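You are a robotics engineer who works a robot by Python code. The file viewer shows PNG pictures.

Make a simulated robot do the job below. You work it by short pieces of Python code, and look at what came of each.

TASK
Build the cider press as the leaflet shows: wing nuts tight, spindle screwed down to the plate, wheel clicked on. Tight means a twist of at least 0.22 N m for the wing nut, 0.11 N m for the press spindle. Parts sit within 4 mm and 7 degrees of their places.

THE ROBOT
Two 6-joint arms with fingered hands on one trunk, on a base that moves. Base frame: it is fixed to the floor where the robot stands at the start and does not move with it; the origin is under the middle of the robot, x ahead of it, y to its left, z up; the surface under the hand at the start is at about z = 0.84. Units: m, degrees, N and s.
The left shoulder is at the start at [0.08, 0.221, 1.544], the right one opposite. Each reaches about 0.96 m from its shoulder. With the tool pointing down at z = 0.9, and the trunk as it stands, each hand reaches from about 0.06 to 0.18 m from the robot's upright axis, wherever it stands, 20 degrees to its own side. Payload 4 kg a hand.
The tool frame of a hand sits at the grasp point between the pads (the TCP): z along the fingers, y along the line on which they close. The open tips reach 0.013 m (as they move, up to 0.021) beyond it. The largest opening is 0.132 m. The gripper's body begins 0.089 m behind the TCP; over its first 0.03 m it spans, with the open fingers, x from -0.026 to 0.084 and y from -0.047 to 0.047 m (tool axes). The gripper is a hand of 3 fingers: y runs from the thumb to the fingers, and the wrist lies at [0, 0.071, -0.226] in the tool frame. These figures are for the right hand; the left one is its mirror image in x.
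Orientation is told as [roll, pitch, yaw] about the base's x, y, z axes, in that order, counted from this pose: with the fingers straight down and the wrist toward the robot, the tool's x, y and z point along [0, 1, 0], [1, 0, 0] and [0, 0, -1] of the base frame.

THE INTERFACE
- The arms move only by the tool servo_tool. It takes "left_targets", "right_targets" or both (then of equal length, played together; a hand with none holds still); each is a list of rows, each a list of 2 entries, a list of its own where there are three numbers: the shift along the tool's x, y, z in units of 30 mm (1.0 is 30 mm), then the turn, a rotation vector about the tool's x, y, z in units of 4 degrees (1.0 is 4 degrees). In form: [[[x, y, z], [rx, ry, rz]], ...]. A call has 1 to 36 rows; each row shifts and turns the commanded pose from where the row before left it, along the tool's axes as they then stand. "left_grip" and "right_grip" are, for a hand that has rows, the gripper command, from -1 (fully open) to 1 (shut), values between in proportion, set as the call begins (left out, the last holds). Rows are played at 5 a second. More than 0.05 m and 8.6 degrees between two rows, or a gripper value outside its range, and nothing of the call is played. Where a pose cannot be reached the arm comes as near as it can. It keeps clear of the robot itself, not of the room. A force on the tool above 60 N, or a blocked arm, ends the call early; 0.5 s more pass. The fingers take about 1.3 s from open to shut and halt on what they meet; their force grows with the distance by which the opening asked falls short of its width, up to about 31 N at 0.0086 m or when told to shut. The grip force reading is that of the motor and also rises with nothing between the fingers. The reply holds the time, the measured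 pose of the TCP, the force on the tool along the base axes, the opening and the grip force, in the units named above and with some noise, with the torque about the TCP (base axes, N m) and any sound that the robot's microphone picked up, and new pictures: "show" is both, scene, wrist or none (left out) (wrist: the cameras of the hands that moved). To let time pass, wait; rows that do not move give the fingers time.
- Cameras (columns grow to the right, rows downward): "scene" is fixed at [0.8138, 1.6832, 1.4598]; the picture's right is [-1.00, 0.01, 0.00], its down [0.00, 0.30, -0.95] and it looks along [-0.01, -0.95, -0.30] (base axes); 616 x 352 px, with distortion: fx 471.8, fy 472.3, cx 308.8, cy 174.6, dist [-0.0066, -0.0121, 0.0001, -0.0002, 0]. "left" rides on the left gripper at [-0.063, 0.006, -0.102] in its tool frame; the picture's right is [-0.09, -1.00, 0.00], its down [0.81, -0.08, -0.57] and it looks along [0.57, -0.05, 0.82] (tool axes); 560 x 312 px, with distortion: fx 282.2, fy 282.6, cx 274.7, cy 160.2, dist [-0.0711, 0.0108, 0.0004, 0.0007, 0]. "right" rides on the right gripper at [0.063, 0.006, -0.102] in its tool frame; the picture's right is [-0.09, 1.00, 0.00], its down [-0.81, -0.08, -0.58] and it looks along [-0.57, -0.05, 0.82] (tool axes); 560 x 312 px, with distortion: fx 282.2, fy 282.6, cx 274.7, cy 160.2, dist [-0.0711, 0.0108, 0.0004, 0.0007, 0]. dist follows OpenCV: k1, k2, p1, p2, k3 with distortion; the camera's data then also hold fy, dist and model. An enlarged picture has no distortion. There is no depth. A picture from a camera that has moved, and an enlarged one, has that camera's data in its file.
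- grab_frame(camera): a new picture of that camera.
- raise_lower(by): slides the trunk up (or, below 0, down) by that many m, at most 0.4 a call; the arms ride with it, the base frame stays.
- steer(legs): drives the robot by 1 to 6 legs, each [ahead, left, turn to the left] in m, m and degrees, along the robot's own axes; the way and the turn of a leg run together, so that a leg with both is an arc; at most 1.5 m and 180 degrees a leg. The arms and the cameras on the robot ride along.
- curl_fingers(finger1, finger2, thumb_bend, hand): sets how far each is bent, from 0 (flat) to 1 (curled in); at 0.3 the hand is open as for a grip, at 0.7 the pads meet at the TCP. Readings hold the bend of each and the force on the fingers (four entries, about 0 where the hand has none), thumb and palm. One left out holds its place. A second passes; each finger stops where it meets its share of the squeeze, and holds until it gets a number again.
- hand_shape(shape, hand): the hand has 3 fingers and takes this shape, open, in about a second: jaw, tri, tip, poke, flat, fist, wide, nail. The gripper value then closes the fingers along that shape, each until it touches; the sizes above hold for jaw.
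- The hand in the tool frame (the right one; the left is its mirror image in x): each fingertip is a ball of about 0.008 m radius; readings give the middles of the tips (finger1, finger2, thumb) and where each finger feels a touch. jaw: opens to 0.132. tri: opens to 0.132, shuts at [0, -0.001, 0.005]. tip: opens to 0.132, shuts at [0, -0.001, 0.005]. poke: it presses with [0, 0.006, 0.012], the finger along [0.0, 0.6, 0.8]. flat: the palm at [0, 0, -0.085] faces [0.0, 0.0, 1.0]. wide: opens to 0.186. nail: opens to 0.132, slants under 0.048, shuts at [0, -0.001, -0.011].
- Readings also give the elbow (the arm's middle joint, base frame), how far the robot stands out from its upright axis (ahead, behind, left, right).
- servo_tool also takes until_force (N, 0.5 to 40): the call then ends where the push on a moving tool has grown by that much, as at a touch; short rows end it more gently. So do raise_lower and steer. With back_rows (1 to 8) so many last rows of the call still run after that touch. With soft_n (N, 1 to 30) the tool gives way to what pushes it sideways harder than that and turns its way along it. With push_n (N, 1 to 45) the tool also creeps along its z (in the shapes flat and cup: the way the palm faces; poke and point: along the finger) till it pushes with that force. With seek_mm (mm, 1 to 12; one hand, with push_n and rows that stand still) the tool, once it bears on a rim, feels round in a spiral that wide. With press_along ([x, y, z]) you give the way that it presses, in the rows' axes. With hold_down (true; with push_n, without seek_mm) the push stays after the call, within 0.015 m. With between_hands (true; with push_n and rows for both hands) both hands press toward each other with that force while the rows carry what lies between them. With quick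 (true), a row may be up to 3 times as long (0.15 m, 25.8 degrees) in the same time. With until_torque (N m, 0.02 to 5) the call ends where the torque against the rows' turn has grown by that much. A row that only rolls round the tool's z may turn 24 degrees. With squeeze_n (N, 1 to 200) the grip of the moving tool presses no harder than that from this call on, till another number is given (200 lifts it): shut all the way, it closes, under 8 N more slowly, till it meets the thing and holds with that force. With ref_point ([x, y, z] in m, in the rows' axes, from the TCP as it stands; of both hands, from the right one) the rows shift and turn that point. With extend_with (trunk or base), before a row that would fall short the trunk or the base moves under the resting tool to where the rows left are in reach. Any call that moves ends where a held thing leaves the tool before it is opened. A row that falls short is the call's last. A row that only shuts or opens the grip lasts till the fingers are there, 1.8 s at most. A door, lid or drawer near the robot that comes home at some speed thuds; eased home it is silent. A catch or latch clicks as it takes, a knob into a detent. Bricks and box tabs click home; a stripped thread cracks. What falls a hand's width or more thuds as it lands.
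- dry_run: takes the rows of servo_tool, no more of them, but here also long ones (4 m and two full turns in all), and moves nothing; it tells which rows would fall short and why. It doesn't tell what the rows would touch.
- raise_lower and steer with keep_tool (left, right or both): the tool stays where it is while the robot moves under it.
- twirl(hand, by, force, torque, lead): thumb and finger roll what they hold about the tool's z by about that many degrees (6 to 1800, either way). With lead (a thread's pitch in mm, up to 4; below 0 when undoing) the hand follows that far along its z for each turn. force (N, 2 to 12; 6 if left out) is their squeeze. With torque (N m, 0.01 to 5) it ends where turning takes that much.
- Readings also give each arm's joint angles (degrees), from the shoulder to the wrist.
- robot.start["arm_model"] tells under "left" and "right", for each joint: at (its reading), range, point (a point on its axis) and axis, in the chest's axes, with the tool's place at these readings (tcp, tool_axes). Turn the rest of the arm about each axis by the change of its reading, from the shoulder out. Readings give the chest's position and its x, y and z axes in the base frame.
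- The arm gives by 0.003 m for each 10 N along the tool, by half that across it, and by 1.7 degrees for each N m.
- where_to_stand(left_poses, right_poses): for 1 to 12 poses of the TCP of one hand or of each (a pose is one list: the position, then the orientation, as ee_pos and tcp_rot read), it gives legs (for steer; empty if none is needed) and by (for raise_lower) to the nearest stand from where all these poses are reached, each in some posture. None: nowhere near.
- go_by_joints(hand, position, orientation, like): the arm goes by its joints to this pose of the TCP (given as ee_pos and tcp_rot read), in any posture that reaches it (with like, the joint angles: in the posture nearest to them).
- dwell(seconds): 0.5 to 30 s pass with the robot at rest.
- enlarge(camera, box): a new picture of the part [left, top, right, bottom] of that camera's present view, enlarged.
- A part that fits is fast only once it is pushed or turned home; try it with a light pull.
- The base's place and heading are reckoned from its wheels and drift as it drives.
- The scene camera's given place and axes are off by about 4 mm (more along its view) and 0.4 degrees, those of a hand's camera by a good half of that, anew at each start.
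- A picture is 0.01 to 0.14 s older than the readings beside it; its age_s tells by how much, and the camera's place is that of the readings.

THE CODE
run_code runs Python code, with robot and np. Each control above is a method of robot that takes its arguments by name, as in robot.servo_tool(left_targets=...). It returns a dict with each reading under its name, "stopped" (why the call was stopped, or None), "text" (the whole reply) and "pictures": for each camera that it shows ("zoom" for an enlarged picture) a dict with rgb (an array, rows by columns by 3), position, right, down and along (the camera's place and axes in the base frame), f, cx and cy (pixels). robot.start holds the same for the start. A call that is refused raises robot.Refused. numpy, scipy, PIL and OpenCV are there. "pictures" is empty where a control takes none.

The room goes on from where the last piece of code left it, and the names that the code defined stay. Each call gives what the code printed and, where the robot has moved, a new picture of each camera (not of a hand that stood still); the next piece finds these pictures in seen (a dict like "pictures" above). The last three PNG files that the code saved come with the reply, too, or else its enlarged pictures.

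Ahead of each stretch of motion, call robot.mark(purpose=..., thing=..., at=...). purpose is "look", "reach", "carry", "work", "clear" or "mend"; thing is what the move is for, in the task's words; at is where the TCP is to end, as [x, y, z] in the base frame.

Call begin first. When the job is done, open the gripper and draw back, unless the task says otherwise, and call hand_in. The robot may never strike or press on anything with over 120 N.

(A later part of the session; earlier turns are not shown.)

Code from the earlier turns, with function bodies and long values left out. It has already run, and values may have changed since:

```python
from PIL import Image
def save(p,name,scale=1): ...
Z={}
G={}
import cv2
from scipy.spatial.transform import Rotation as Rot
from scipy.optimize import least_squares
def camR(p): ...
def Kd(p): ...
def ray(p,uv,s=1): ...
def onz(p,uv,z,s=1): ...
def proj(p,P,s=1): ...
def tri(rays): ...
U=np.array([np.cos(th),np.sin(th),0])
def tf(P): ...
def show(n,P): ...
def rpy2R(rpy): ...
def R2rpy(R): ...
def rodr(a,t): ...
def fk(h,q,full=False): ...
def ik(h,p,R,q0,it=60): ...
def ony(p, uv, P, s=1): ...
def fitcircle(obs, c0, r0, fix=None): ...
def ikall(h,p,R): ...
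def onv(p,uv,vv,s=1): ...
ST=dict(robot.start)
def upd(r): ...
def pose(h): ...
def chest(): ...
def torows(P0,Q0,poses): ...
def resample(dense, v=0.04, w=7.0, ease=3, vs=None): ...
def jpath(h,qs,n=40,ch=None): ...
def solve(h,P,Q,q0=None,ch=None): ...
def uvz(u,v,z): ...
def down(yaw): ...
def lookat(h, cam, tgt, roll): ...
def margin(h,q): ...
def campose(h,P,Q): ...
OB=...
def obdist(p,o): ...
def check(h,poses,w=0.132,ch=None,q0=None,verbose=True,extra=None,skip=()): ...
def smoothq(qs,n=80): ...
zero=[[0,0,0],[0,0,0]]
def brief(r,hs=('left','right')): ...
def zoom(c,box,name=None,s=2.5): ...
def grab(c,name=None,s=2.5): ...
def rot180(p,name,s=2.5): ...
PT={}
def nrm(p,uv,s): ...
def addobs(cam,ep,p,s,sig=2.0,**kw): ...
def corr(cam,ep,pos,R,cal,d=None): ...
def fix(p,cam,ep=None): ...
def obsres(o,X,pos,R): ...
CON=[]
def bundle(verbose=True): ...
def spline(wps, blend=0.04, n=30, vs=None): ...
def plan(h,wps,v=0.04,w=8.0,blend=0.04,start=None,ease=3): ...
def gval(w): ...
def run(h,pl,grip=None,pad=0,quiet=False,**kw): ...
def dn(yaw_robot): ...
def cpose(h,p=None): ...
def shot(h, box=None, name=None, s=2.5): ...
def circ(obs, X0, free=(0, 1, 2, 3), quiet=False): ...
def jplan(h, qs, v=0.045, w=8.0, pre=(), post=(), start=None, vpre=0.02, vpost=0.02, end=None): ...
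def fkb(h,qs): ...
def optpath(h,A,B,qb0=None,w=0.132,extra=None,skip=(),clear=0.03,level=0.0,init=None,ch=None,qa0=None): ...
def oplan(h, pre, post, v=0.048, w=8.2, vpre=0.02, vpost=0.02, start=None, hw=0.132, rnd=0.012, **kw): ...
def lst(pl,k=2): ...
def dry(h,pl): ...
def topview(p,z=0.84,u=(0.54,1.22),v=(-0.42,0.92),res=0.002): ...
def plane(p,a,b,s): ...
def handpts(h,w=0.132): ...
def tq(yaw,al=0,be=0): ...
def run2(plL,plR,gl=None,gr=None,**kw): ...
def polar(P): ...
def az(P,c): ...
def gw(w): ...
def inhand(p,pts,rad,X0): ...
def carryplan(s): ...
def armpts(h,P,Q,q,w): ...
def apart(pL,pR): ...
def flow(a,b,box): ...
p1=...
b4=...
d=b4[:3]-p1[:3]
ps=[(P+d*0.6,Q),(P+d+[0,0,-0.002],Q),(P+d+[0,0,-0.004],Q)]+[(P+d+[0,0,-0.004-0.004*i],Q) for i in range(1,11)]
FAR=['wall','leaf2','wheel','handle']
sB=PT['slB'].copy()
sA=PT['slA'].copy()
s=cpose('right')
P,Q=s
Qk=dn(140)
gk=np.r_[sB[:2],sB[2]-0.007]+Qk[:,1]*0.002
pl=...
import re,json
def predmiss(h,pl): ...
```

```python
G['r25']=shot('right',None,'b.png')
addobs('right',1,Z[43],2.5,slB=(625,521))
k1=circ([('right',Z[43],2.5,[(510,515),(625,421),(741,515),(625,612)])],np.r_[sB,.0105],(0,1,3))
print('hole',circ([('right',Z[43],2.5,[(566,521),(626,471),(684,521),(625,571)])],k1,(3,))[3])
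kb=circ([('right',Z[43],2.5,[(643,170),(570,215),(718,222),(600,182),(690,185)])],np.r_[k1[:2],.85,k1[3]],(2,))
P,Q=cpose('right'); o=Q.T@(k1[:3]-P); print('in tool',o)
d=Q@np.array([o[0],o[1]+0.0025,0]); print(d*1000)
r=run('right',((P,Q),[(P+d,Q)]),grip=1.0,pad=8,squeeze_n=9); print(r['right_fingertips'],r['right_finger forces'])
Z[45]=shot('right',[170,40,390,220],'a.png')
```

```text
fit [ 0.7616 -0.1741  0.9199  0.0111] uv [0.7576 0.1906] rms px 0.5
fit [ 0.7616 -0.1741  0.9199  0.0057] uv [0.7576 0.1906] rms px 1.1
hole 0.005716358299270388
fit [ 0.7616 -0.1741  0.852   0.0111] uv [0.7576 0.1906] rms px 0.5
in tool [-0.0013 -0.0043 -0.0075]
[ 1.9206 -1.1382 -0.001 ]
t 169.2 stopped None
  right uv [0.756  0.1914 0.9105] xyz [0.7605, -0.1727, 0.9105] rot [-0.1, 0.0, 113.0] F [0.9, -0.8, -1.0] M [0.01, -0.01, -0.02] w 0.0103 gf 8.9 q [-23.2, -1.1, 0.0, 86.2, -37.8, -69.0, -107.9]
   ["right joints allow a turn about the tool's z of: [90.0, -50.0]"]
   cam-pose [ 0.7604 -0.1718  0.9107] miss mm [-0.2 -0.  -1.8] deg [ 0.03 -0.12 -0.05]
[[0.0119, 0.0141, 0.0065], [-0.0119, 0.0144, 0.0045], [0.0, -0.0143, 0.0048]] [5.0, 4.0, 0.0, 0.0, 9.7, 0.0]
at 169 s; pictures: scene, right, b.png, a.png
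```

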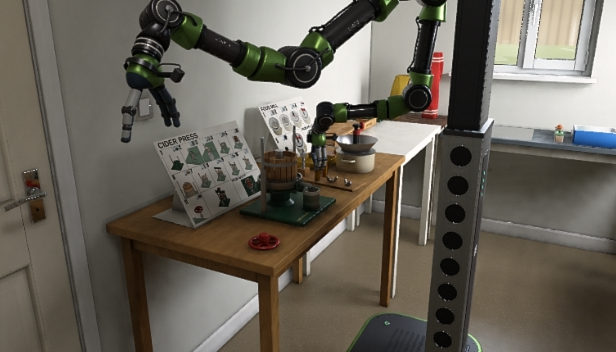

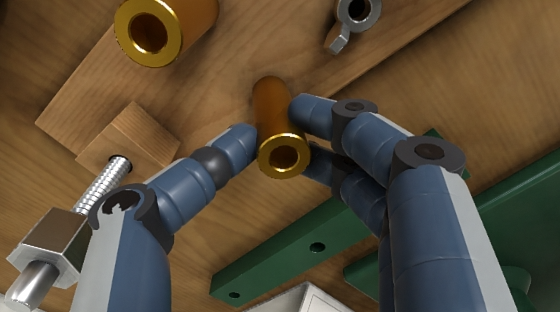

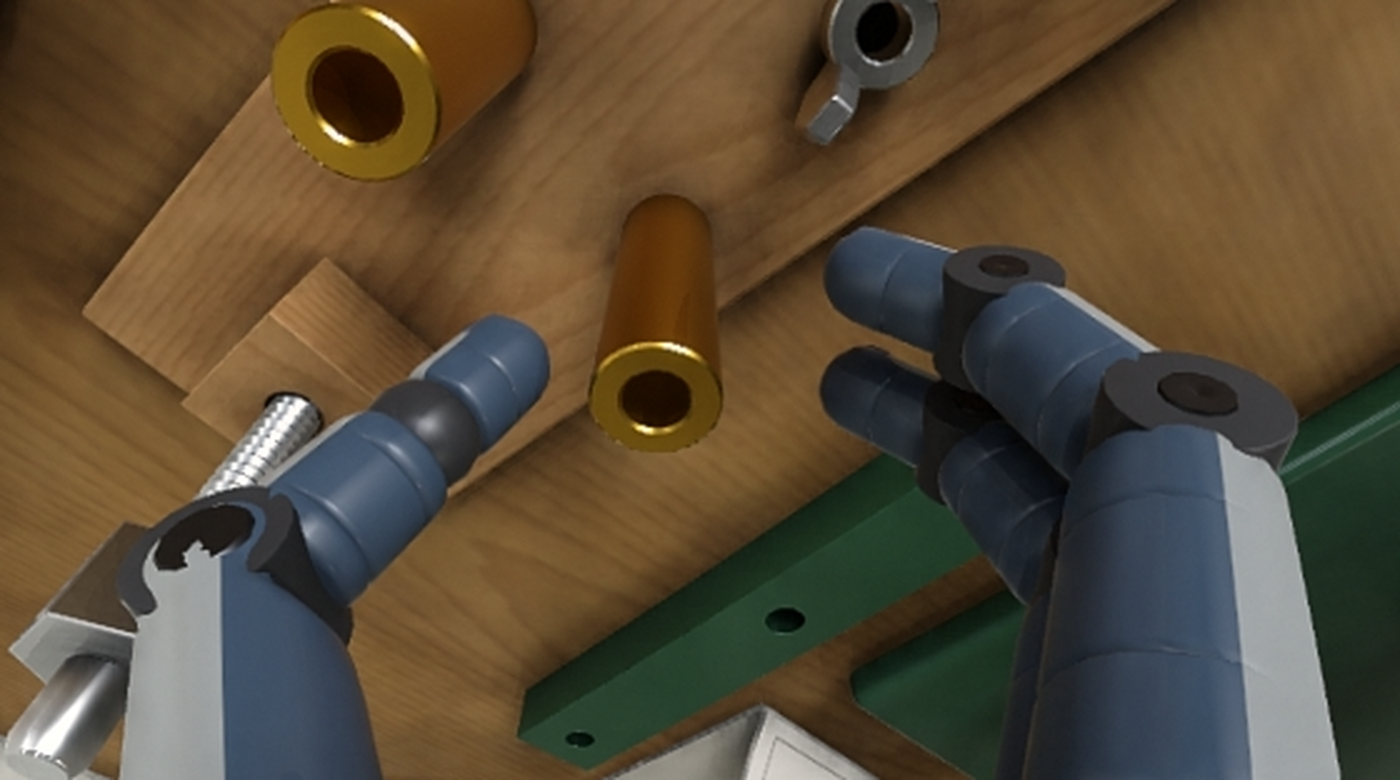

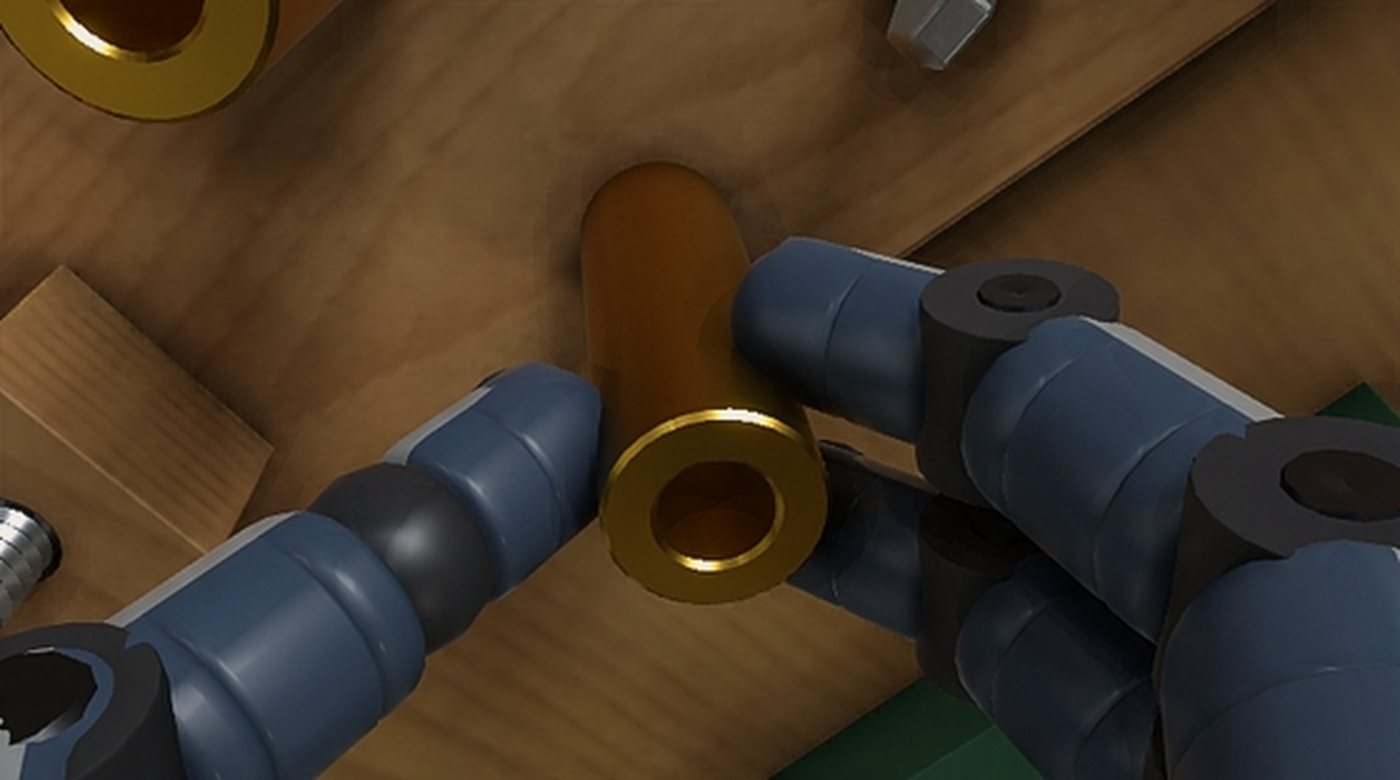

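```python
def cylfit(obs,top,r,L,ax0=(0,0),fixax=False,quiet=False):
    # obs: (cam,pic,scale,{'top':pts,'bot':pts,'side':pts}); returns top centre and the downward axis
    D=[]
    for cam,p,s,dct in obs:
        q=fix(p,cam)
        for k,pts in dct.items(): D.append((k,q['position'],camR(q),nrm(p,pts,s),s*p['f']))
    def res(x):
        c=x[:3]; a=np.array([ax0[0],ax0[1],-1.]) if fixax else np.array([x[3],x[4],-1.]); a/=np.linalg.norm(a); out=[]
        for k,pos,R,n,f in D:
            def g(n):
                v=np.c_[n,np.ones(len(n))]@R.T
                if k=='side':
                    m=np.cross(v,a); m/=np.linalg.norm(m,axis=1)[:,None]; return np.abs(m@(c-pos))-r
                cc=c+a*(L if k=='bot' else 0); P=pos+v*(((cc-pos)@a)/(v@a))[:,None]; return np.linalg.norm(P-cc,axis=1)-r
            e=1e-5; g0=g(n); out.append(g0/(np.hypot(g(n+[e,0])-g0,g(n+[0,e])-g0)/e)*f)
        out.append((x[3:]-ax0)*(100 if fixax else 3)); return np.concatenate(out)
    o=least_squares(res,np.r_[top[:3],ax0],x_scale=[1e-3]*3+[1e-2]*2); x=o.x; a=np.array([x[3],x[4],-1.]); a/=np.linalg.norm(a)
    if not quiet: print('cyl top',x[:3],'bottom',x[:3]+a*L,'tilt deg (x,y)',np.degrees(a[:2]).round(1),'rms %.1f'%np.sqrt(np.mean(o.fun**2)))
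    return x[:3],a
addobs('right',1,G['r25'],2.5,slA=(356,95),nut1=(882,29),bh2=(785,620),bh3=(580,740),blk2=(270,315))
LS=0.0695
tp,ax=cylfit([('right',Z[45],2.5,dict(top=[(599,515),(722,407),(831,498),(708,604)],bot=[(658,161),(605,182),(710,182)],side=[(581,230),(587,350),(740,232),(750,258),(815,440)]))],k1,0.0111,LS)
P,Q=cpose('right'); oT=Q.T@(tp-P); aT=Q.T@ax; print(oT,aT)
def align(Qnom,aT):
    a=Qnom@aT; v=np.cross(a,[0,0,-1.]); return Rot.from_rotvec(v/max(np.linalg.norm(v),1e-9)*np.arcsin(min(1,np.linalg.norm(v)))).as_matrix()@Qnom
topL=np.r_[PT['shL'][:2],1.1195]; topR=np.r_[PT['shR'][:2],1.1195]
Qe=align(dn(150),aT); hov=topL+[0,0,0.008+LS]-Qe@oT
exS=np.array([np.r_[oT+aT*t,0.011] for t in (0.01,0.03,0.058)])
OB.pop('slB',None)
pl=oplan('right',[(P+[0,0,0.03],Q)],[(hov+[0,0,0.015],Qe),(hov,Qe)],hw=0.012,qb0=[-58,40,0,70,-40,-95,-100],clear=0.03,init=[0,0,0.1],extra=exS,vpost=0.012,skip=FAR)
check('right',pl[1],w=0.012,extra=exS); lst(pl,2); ok=dry('right',pl); apart([pose('left')],pl[1][-6:])
```

```text
cyl top [ 0.7593 -0.1676  0.9184] bottom [ 0.7621 -0.1734  0.8492] tilt deg (x,y) [ 2.3 -4.8] rms 0.9
[-0.0007  0.0043 -0.0077] [-0.0031 -0.0927  0.9957]
right 18 rows; ik err 0.0001 margin 9 jump 6 q [ -57.   49.    0.   57.  -35. -101. -102.] [('board', (0.006, 0)), ('postL', (0.008, 17)), ('table', (0.016, 0)), ('spindle', (0.029, 0)), ('postR', (0.03, 8))]
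    [0.756 0.192 0.917] [ -0.   0. 140.]
    [0.759 0.199 0.949] [ -0.  -0. 140.]
    [0.78  0.251 1.006] [  0.  -2. 142.]
    [0.806 0.311 1.073] [  1.  -3. 144.]
    [0.817 0.383 1.132] [  1.  -5. 146.]
    [0.801 0.467 1.17 ] [  1.  -5. 147.]
    [0.775 0.55  1.2  ] [  1.  -5. 149.]
    [0.761 0.598 1.206] [  0.  -5. 150.]
    [0.758 0.607 1.193] [  0.  -5. 150.]
    [0.758 0.607 1.189] [  0.  -5. 150.]
dry: ['every row is in reach']
apart [0.17 0.15 0.13 0.13 0.12 0.12]
at 169 s; pictures: scene
```

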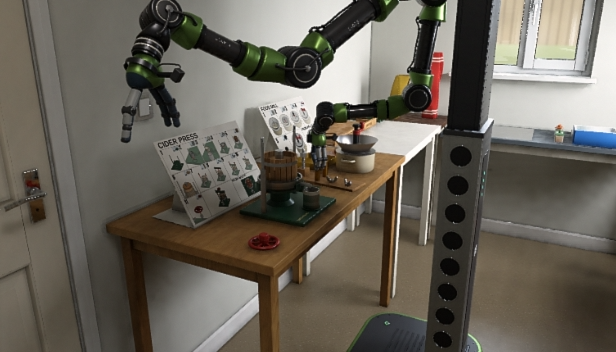

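```python
robot.mark(purpose='carry',thing='brass sleeve',at=(hov-[0,0,0.118]).tolist())
r=run('right',pl); print(r['right_fingertips'],r['right_finger forces'])
Z[46]=shot('right',[190,0,370,200],'a.png')
Z[47]=zoom('scene',[225,100,305,160],'b.png')
```

```text
t 173.2 stopped None
  right uv [0.7602 0.6076 1.1904] xyz [0.9532, 0.1962, 1.1904] rot [0.4, -5.6, 123.2] F [0.7, 0.4, -1.5] M [-0.02, 0.0, 0.0] w 0.0103 gf 9.4 q [-56.7, 48.4, 0.0, 58.4, -35.4, -102.0, -102.7]
   ["right joints allow a turn about the tool's z of: [50.0, -70.0]"]
   cam-pose [0.9529 0.1965 1.1899] miss mm [1.8 0.4 1. ] deg [0.08 0.3  0.23]
[[0.0119, 0.0141, 0.0065], [-0.0123, 0.0142, 0.0049], [0.0, -0.015, 0.0038]] [5.0, 4.0, 0.1, 0.1, 8.5, 0.0]
at 173 s; pictures: scene, right, a.png, b.png
```

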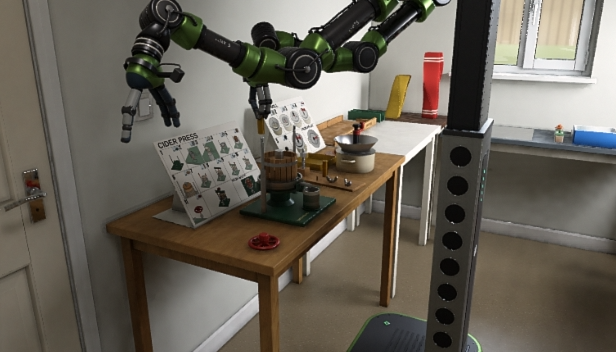

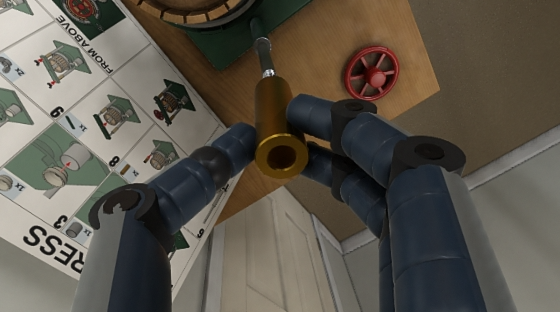

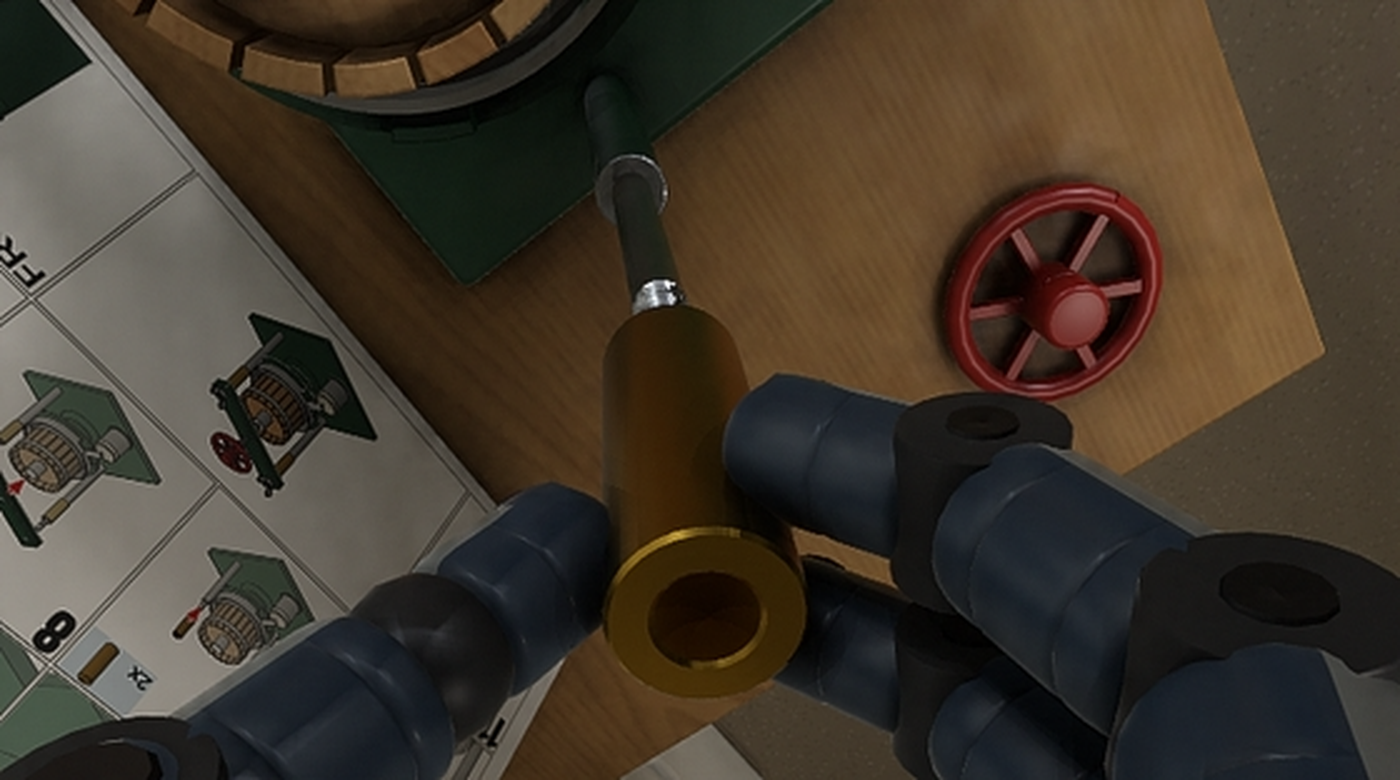

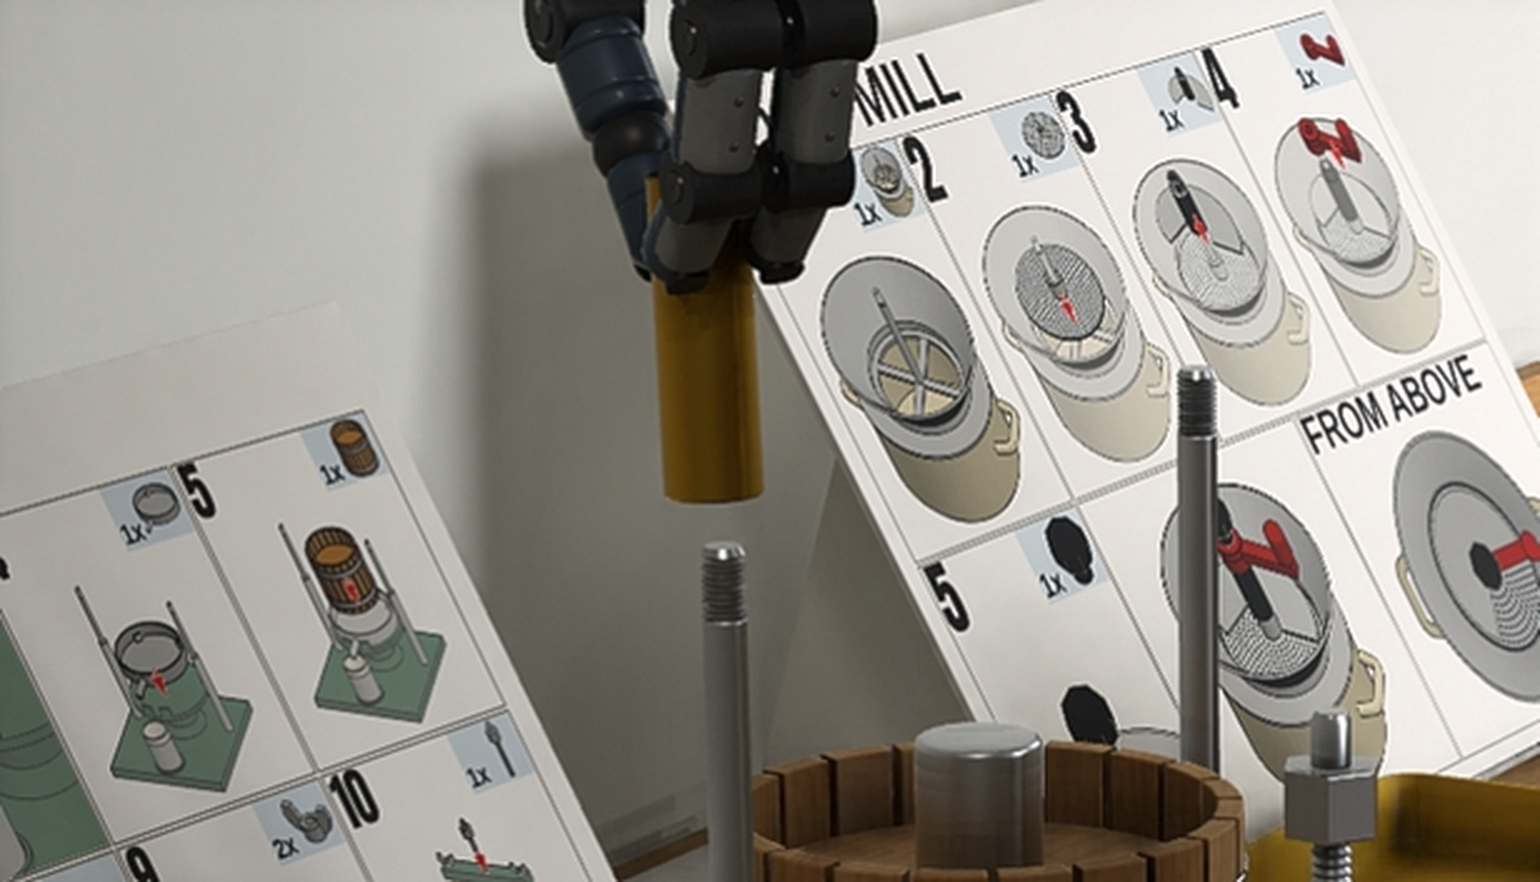

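```python
pt_,pa=cylfit([('right',Z[46],2.5,dict(side=[(632,295),(681,285),(614,200),(655,200)])),('scene',Z[47],2.5,dict(side=[(702,625),(747,625),(707,870),(752,870)],top=[(723,542)]))],topL,0.0049,0.11,fixax=True)
tp,ax=cylfit([('right',Z[46],2.5,dict(top=[(604,620),(712,527),(807,603),(700,697)],bot=[(672,304),(625,325),(722,325)],side=[(603,380),(606,480),(746,380)])),('scene',Z[47],2.5,dict(side=[(646,180),(664,490),(762,490),(753,280)],bot=[(713,503)]))],topL+[0,0,0.078],0.0111,LS)
print('offset',(pt_-(tp+ax*LS))*1000)
PT['topL']=topL.copy();PT['topR']=topR.copy()
addobs('scene',0,Z[47],2.5,topL=(723,547),topR=(1196,371))
addobs('right',1,Z[46],2.5,shL=(632,190),wtop=(1080,316))
addobs('right',1,G['r24'],2.5,sig=4,shL=(888,560))
CON.append(lambda X:np.r_[X['topL'][:2]-X['shL'][:2],X['topR'][:2]-X['shR'][:2],X['topL'][2]-X['topR'][2]]/0.0002)
```

```text
cyl top [0.9502 0.2022 1.12  ] bottom [0.9502 0.2022 1.01  ] tilt deg (x,y) [0. 0.] rms 0.7
cyl top [0.9524 0.1995 1.1975] bottom [0.951  0.2017 1.128 ] tilt deg (x,y) [-1.2  1.8] rms 3.2
offset [-0.8383  0.5245 -8.0145]
at 173 s; pictures: none, as the robot has not moved
```

```python
from scipy.ndimage import map_coordinates,gaussian_filter
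def snap(p,s,pts,dirs,rng=3.0):
    # moves picked points (in the shown scale) to the strongest colour edge along dirs
    im=gaussian_filter(p['rgb'].astype(float),(0.6,0.6,0)); out=[]
    for q,d in zip(pts,dirs):
        d=np.array(d,float); d/=np.linalg.norm(d); tg=np.array([-d[1],d[0]]); q0=(np.array(q,float)+0.5)/s-0.5; t=np.arange(-rng,rng+0.01,0.1)
        pr=sum(np.stack([map_coordinates(im[...,c],(q0+t[:,None]*d+k*tg)[:,::-1].T,order=3,mode='nearest') for c in range(3)],1) for k in(-1.5,0,1.5))
        g=np.linalg.norm(np.gradient(pr,axis=0),axis=1); out.append((q0+t[g.argmax()]*d+0.5)*s-0.5)
    return np.round(out,1)
H=(1,0);Vv=(0,1)
def overlay(p,cam,cyls,name,s=2.5,crop=None,mag=2):
    im=np.array(Image.fromarray(p['rgb'].astype('uint8')).resize((int(p['rgb'].shape[1]*s*mag),int(p['rgb'].shape[0]*s*mag)),Image.LANCZOS)); q=fix(p,cam)
    for c,a,r_,L,col in cyls:
        e1=np.cross(a,[1,0,0]);e1/=np.linalg.norm(e1);e2=np.cross(a,e1);t=np.linspace(0,2*np.pi,48)
        for l in(0,L):
            for uv in proj(q,c+a*l+r_*(np.cos(t)[:,None]*e1+np.sin(t)[:,None]*e2),s*mag): cv2.circle(im,(int(round(uv[0])),int(round(uv[1]))),1,col,-1)
    if crop: im=im[crop[1]*mag:crop[3]*mag,crop[0]*mag:crop[2]*mag]
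    Image.fromarray(im).save(name)
Z[48]=zoom('scene',[243,115,283,145],'c.png')
overlay(Z[46],'right',[(tp,ax,0.0111,LS,(0,255,0)),(pt_,pa,0.0049,0.016,(255,0,0))],'a.png',crop=(500,140,900,720),mag=2)
overlay(Z[47],'scene',[(tp,ax,0.0111,LS,(0,255,0)),(pt_,pa,0.0049,0.016,(255,0,0))],'b.png',crop=(560,140,860,660),mag=2)
```

```text
at 173 s; pictures: c.png, a.png, b.png
```

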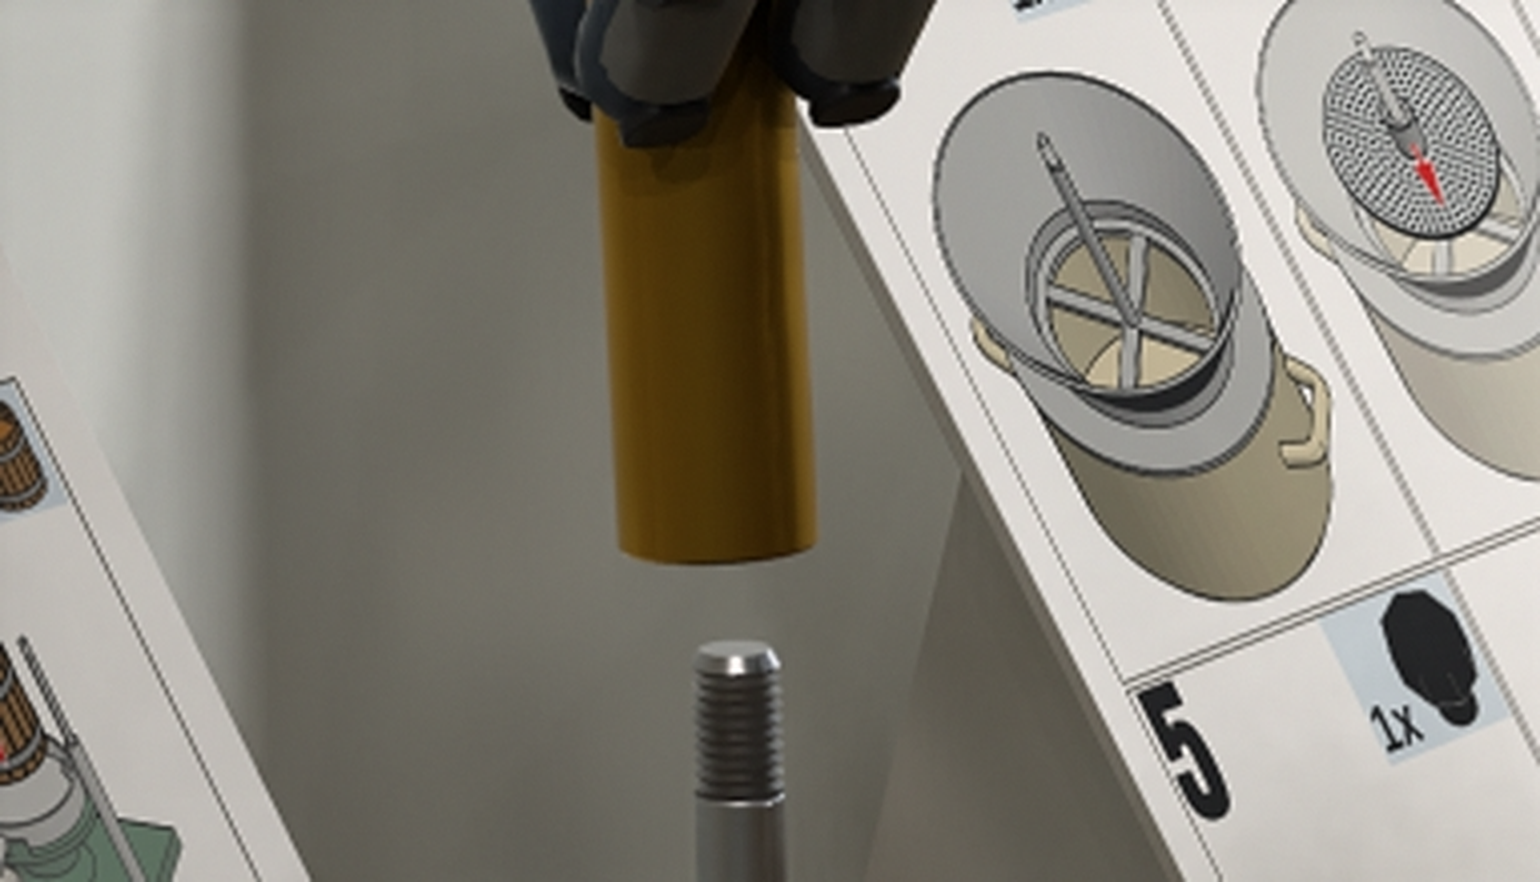

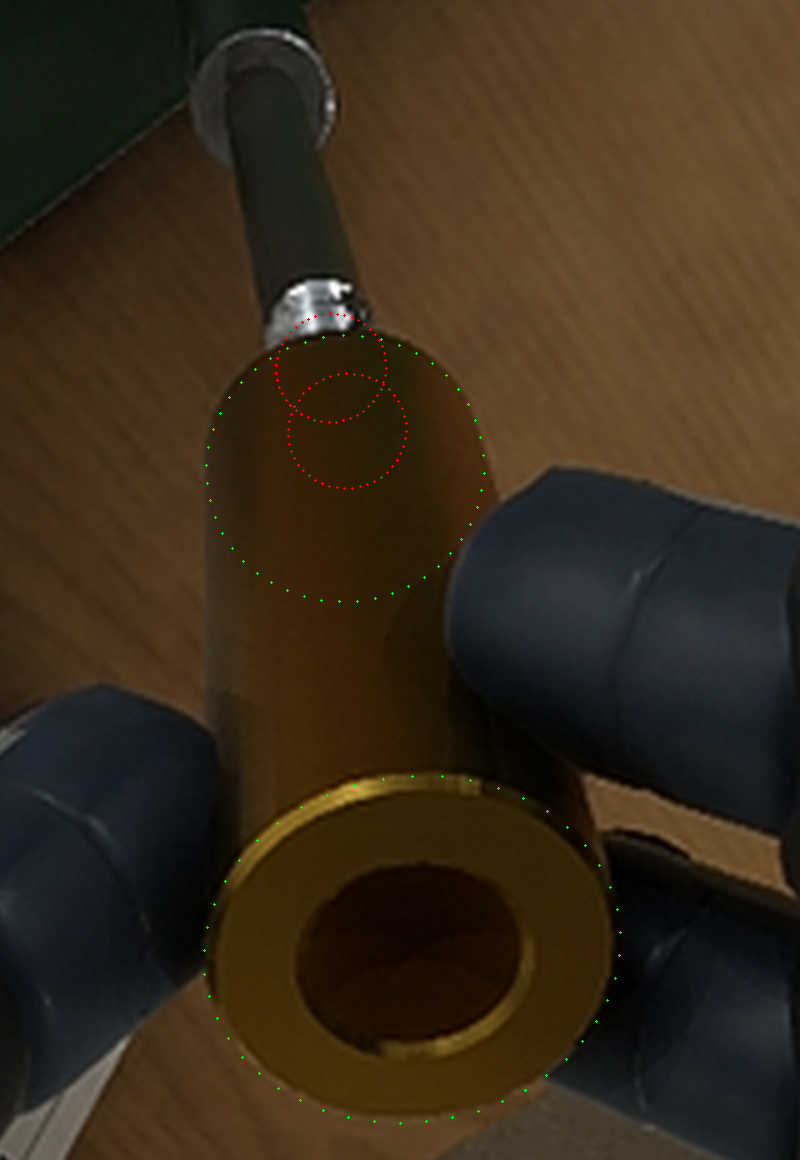

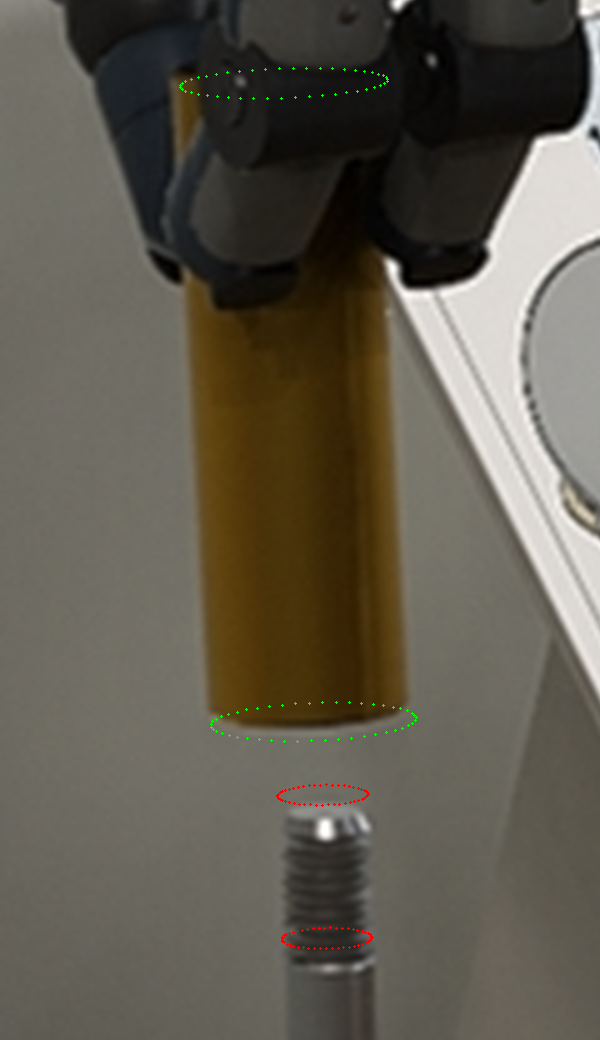

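```python
def mid(q,pp,s):
    pp=np.atleast_2d(np.array(pp,float)); v=sum(ray(q,x,s)[1] for x in pp); return v/np.linalg.norm(v)
def reloff(obs,X0,hgt=0.05):
    # obs: (cam,pic,scale,[target axis marks],[two part axis marks]); a mark is a centre point or a left/right pair
    N=[];E0=[];E1=[]
    for cam,p,s,tg,pa in obs:
        q=fix(p,cam); o=q['position']; ns=[np.cross(mid(q,m,s),[0,0,1.]) for m in tg]; n=sum(x/np.linalg.norm(x) for x in ns); n/=np.linalg.norm(n)
        n2=np.cross(mid(q,pa[0],s),mid(q,pa[1],s)) if len(pa)>1 else np.cross(mid(q,pa[0],s),[0,0,1.]); n2/=np.linalg.norm(n2); n2*=np.sign(n2@n)
        X=X0-n*(n@(X0-o)); N.append(n[:2]); E0.append(n2@(X-o)); E1.append(n2@(X+[0,0,hgt]-o))
    N=np.array(N); d0=np.linalg.lstsq(N,np.array(E0),rcond=None)[0]; d1=np.linalg.lstsq(N,np.array(E1),rcond=None)[0]
    t=(d1-d0)/hgt; print('move by mm',(d0*1000).round(2),'top must lean by deg',np.degrees(t).round(1),'per camera',(np.array(E0)*1000).round(2),N.round(2).tolist())
    return np.r_[d0,0],Rot.from_rotvec([-t[1],t[0],0]).as_matrix()
bot=tp+ax*LS
d,Rc=reloff([('scene',Z[48],2.5,[[(695,670),(782,670)],[(696,810),(786,810)]],[[(594,120),(796,120)],[(618,540),(817,540)]]),
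             ('right',Z[46],2.5,[[(631.5,290),(681,290)],[(613.5,200),(656,200)]],[(673,374),(705.5,612)])],bot)
s=cpose('right');P,Q=s
P2=bot+Rc@(P-bot)+d; Q2=Rc@Q
ps=[(P+(P2-P)*0.6+[0,0,-0.002],Q2),(P2+[0,0,-0.005],Q2),(P2+[0,0,-0.007],Q2)]
r=run('right',(s,ps))
Z[49]=shot('right',[225,20,335,130],'a.png')
Z[50]=zoom('scene',[243,115,283,145],'b.png')
```

```text
move by mm [-1.71 -0.33] top must lean by deg [-1.5  1.6] per camera [ 1.73 -0.89] [[-1.0, -0.09], [0.66, -0.75]]
t 174.2 stopped None
  right uv [0.7586 0.6067 1.1821] xyz [0.9514, 0.1962, 1.1821] rot [-0.1, -3.1, 123.1] F [-0.1, -0.7, -1.5] M [0.0, -0.01, 0.04] w 0.0103 gf 9.1 q [-57.7, 47.2, 0.0, 59.2, -37.7, -101.3, -101.7]
   ["right joints allow a turn about the tool's z of: [50.0, -70.0]"]
   cam-pose [0.9506 0.1971 1.182 ] miss mm [ 1.  -0.8 -1.1] deg [-0.14 -0.17 -0.07]
at 174 s; pictures: scene, right, a.png, b.png
```

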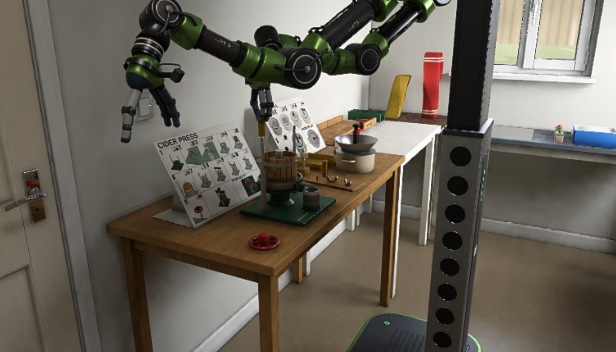

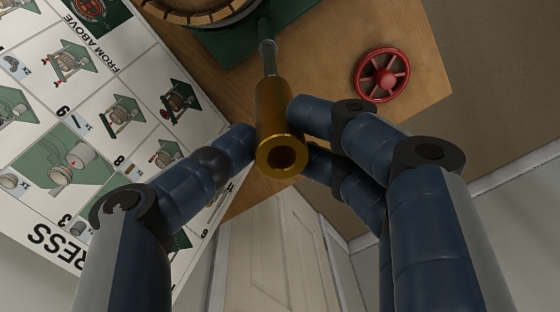

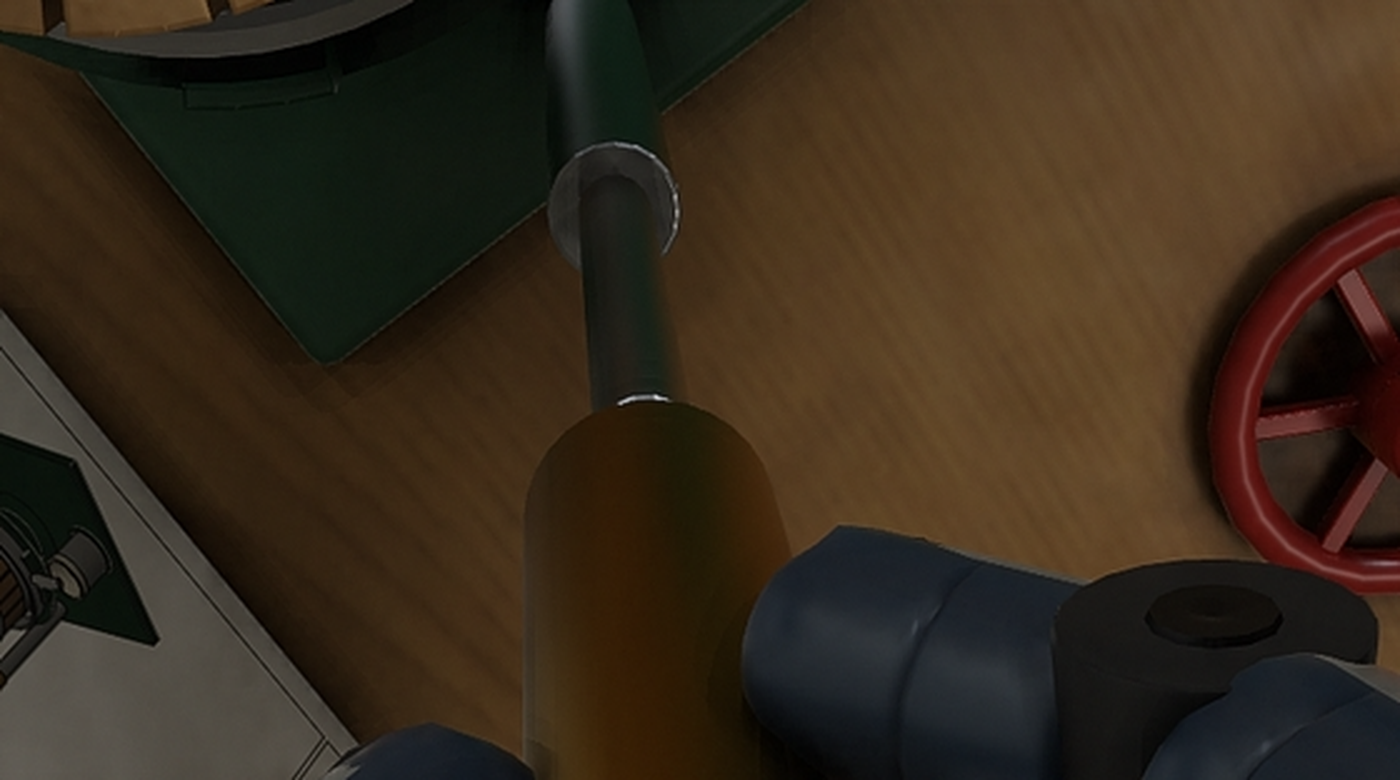

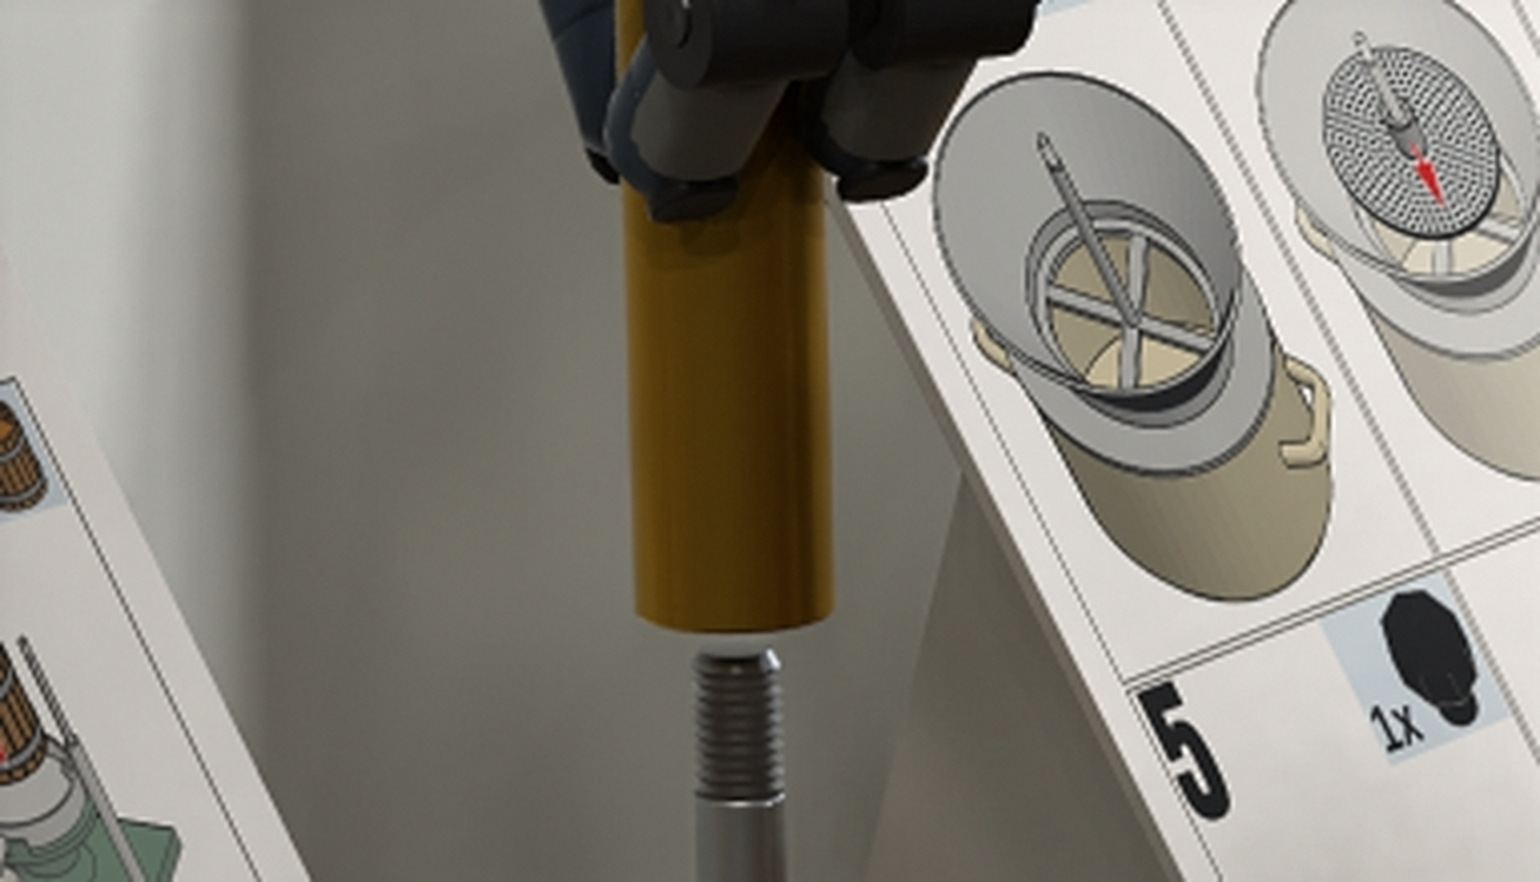

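```python
s=cpose('right');P,Q=s; d=np.array([-0.0003,0.0003,0])
zs=[0.002,0.004,0.007,0.011]+list(np.arange(0.016,0.122,0.005))
r=run('right',(s,[(P+d-[0,0,z],Q) for z in zs]),until_force=7); print('went down',P[2]-cpose('right')[0][2])
Z[51]=zoom('scene',[225,120,305,180],'b.png')
```

```text
t 180.1 stopped stopped in row 26 (right hand): the force on the tool changed by as much as was asked; the commanded pose now lies on the row's line, as far along as the tool got
  right uv [0.7577 0.6075 1.0693] xyz [0.9509, 0.1973, 1.0693] rot [-0.1, -3.1, 123.1] F [-0.6, -0.4, 0.7] M [-0.01, -0.01, 0.01] w 0.0111 gf 9.0 q [-57.8, 47.0, 0.0, 40.8, -36.9, -86.5, -90.5]
   ["right joints allow a turn about the tool's z of: [10.0, -70.0]", "stopped in row 26 (right hand): the force on the tool changed by as much as was asked; the commanded pose now lies on the row's line, as far along as the tool got"]
   cam-pose [0.9503 0.1977 1.07  ] miss mm [0.1 0.3 9. ] deg [-0.03  0.03 -0.02]
went down 0.1119947280189626
at 180 s; pictures: scene, right, b.png
```

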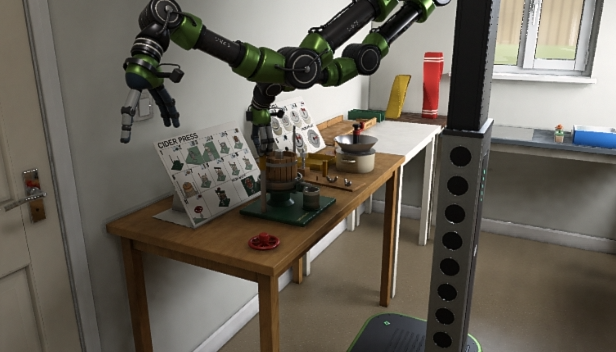

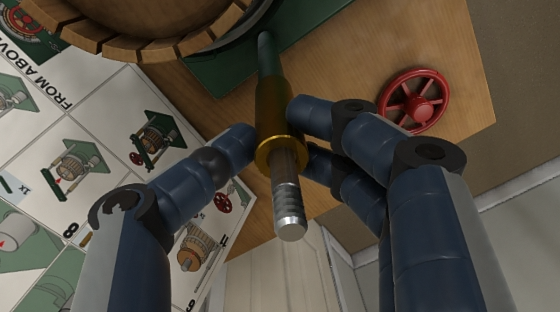

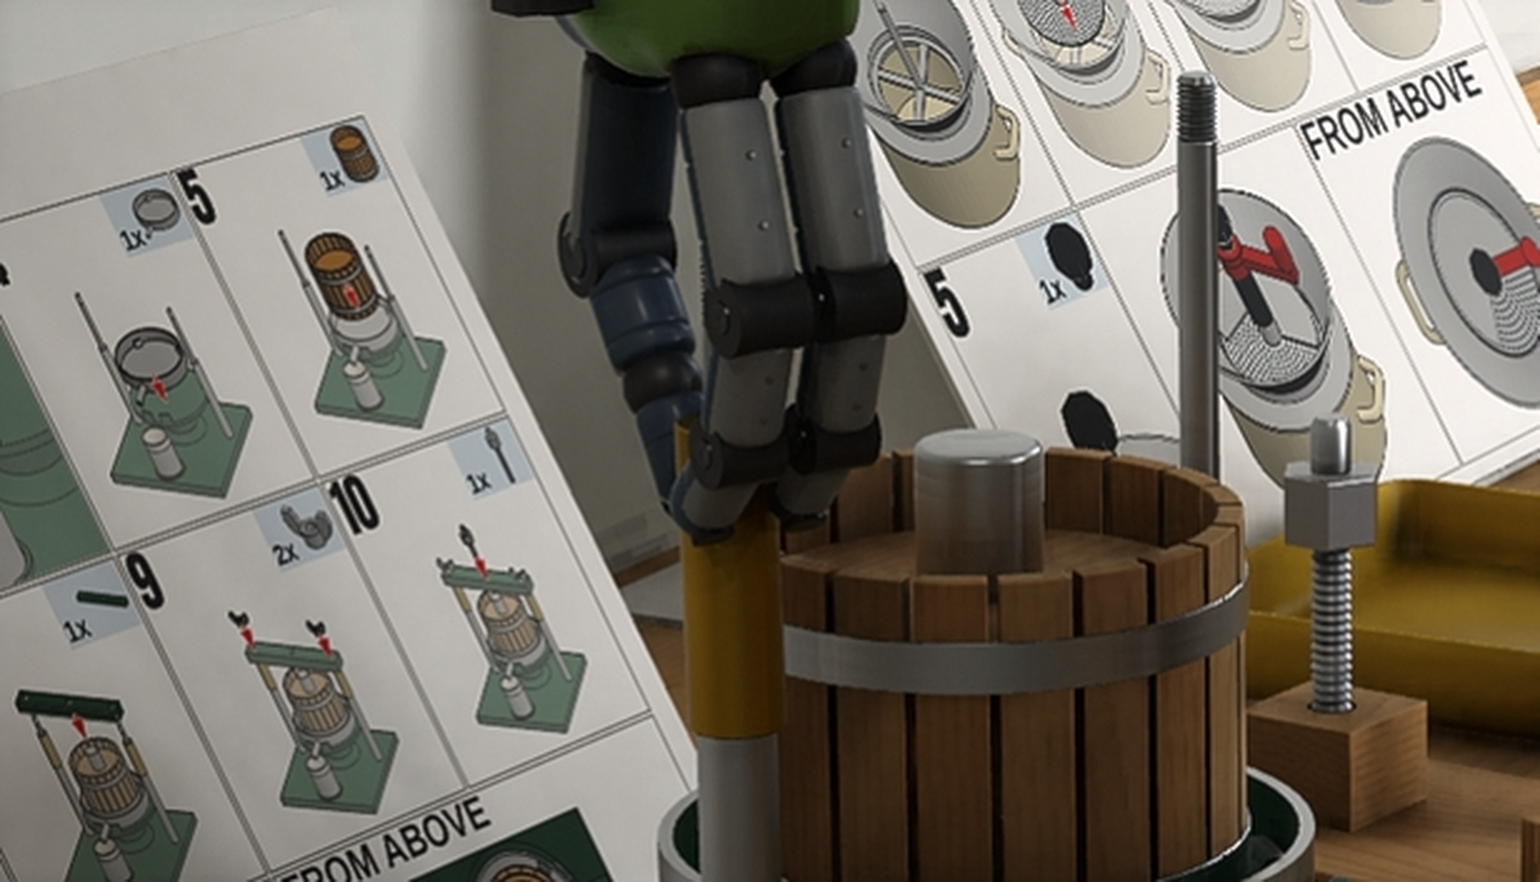

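```python
ps=grab('scene','s0.png',2.5)
pr=grab('right','r0.png',2.5)
brief(ST if 'text' in ST else ST) if False else None
print(ST.keys())
```

```text
dict_keys(['stopped', 'text', 'clock', 'left_ee_pos', 'left_tcp_rot', 'left_contact_force', 'left_moment', 'left_width', 'left_finger_force', 'left_shape', 'left_bend', 'left_finger forces', 'left_fingertips', 'left_joint angles', 'left_elbow', 'right_ee_pos', 'right_tcp_rot', 'right_contact_force', 'right_moment', 'right_width', 'right_finger_force', 'right_shape', 'right_bend', 'right_finger forces', 'right_fingertips', 'right_joint angles', 'right_elbow', 'trunk travel left (down, up)', 'robot x, y, heading', 'stands out', 'chest position', 'chest axes', 'pictures', 'arm_model', "left joints allow a turn about the tool's z of", "right joints allow a turn about the tool's z of", 'left_mean force', 'right_mean force', 'right_touch', 'stopped in row 7 (right hand)', 'stopped in row 10 (right hand)', 'stopped in row 6 (right hand)', 'stopped in row 4 (right hand)', 'stopped in row 9 (right hand)', 'left_touch', 'stopped in row 11 (left hand)', 'stopped in row 13 (right hand)', 'stopped in row 26 (right hand)'])
at 180 s; pictures: s0.png, r0.png
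```

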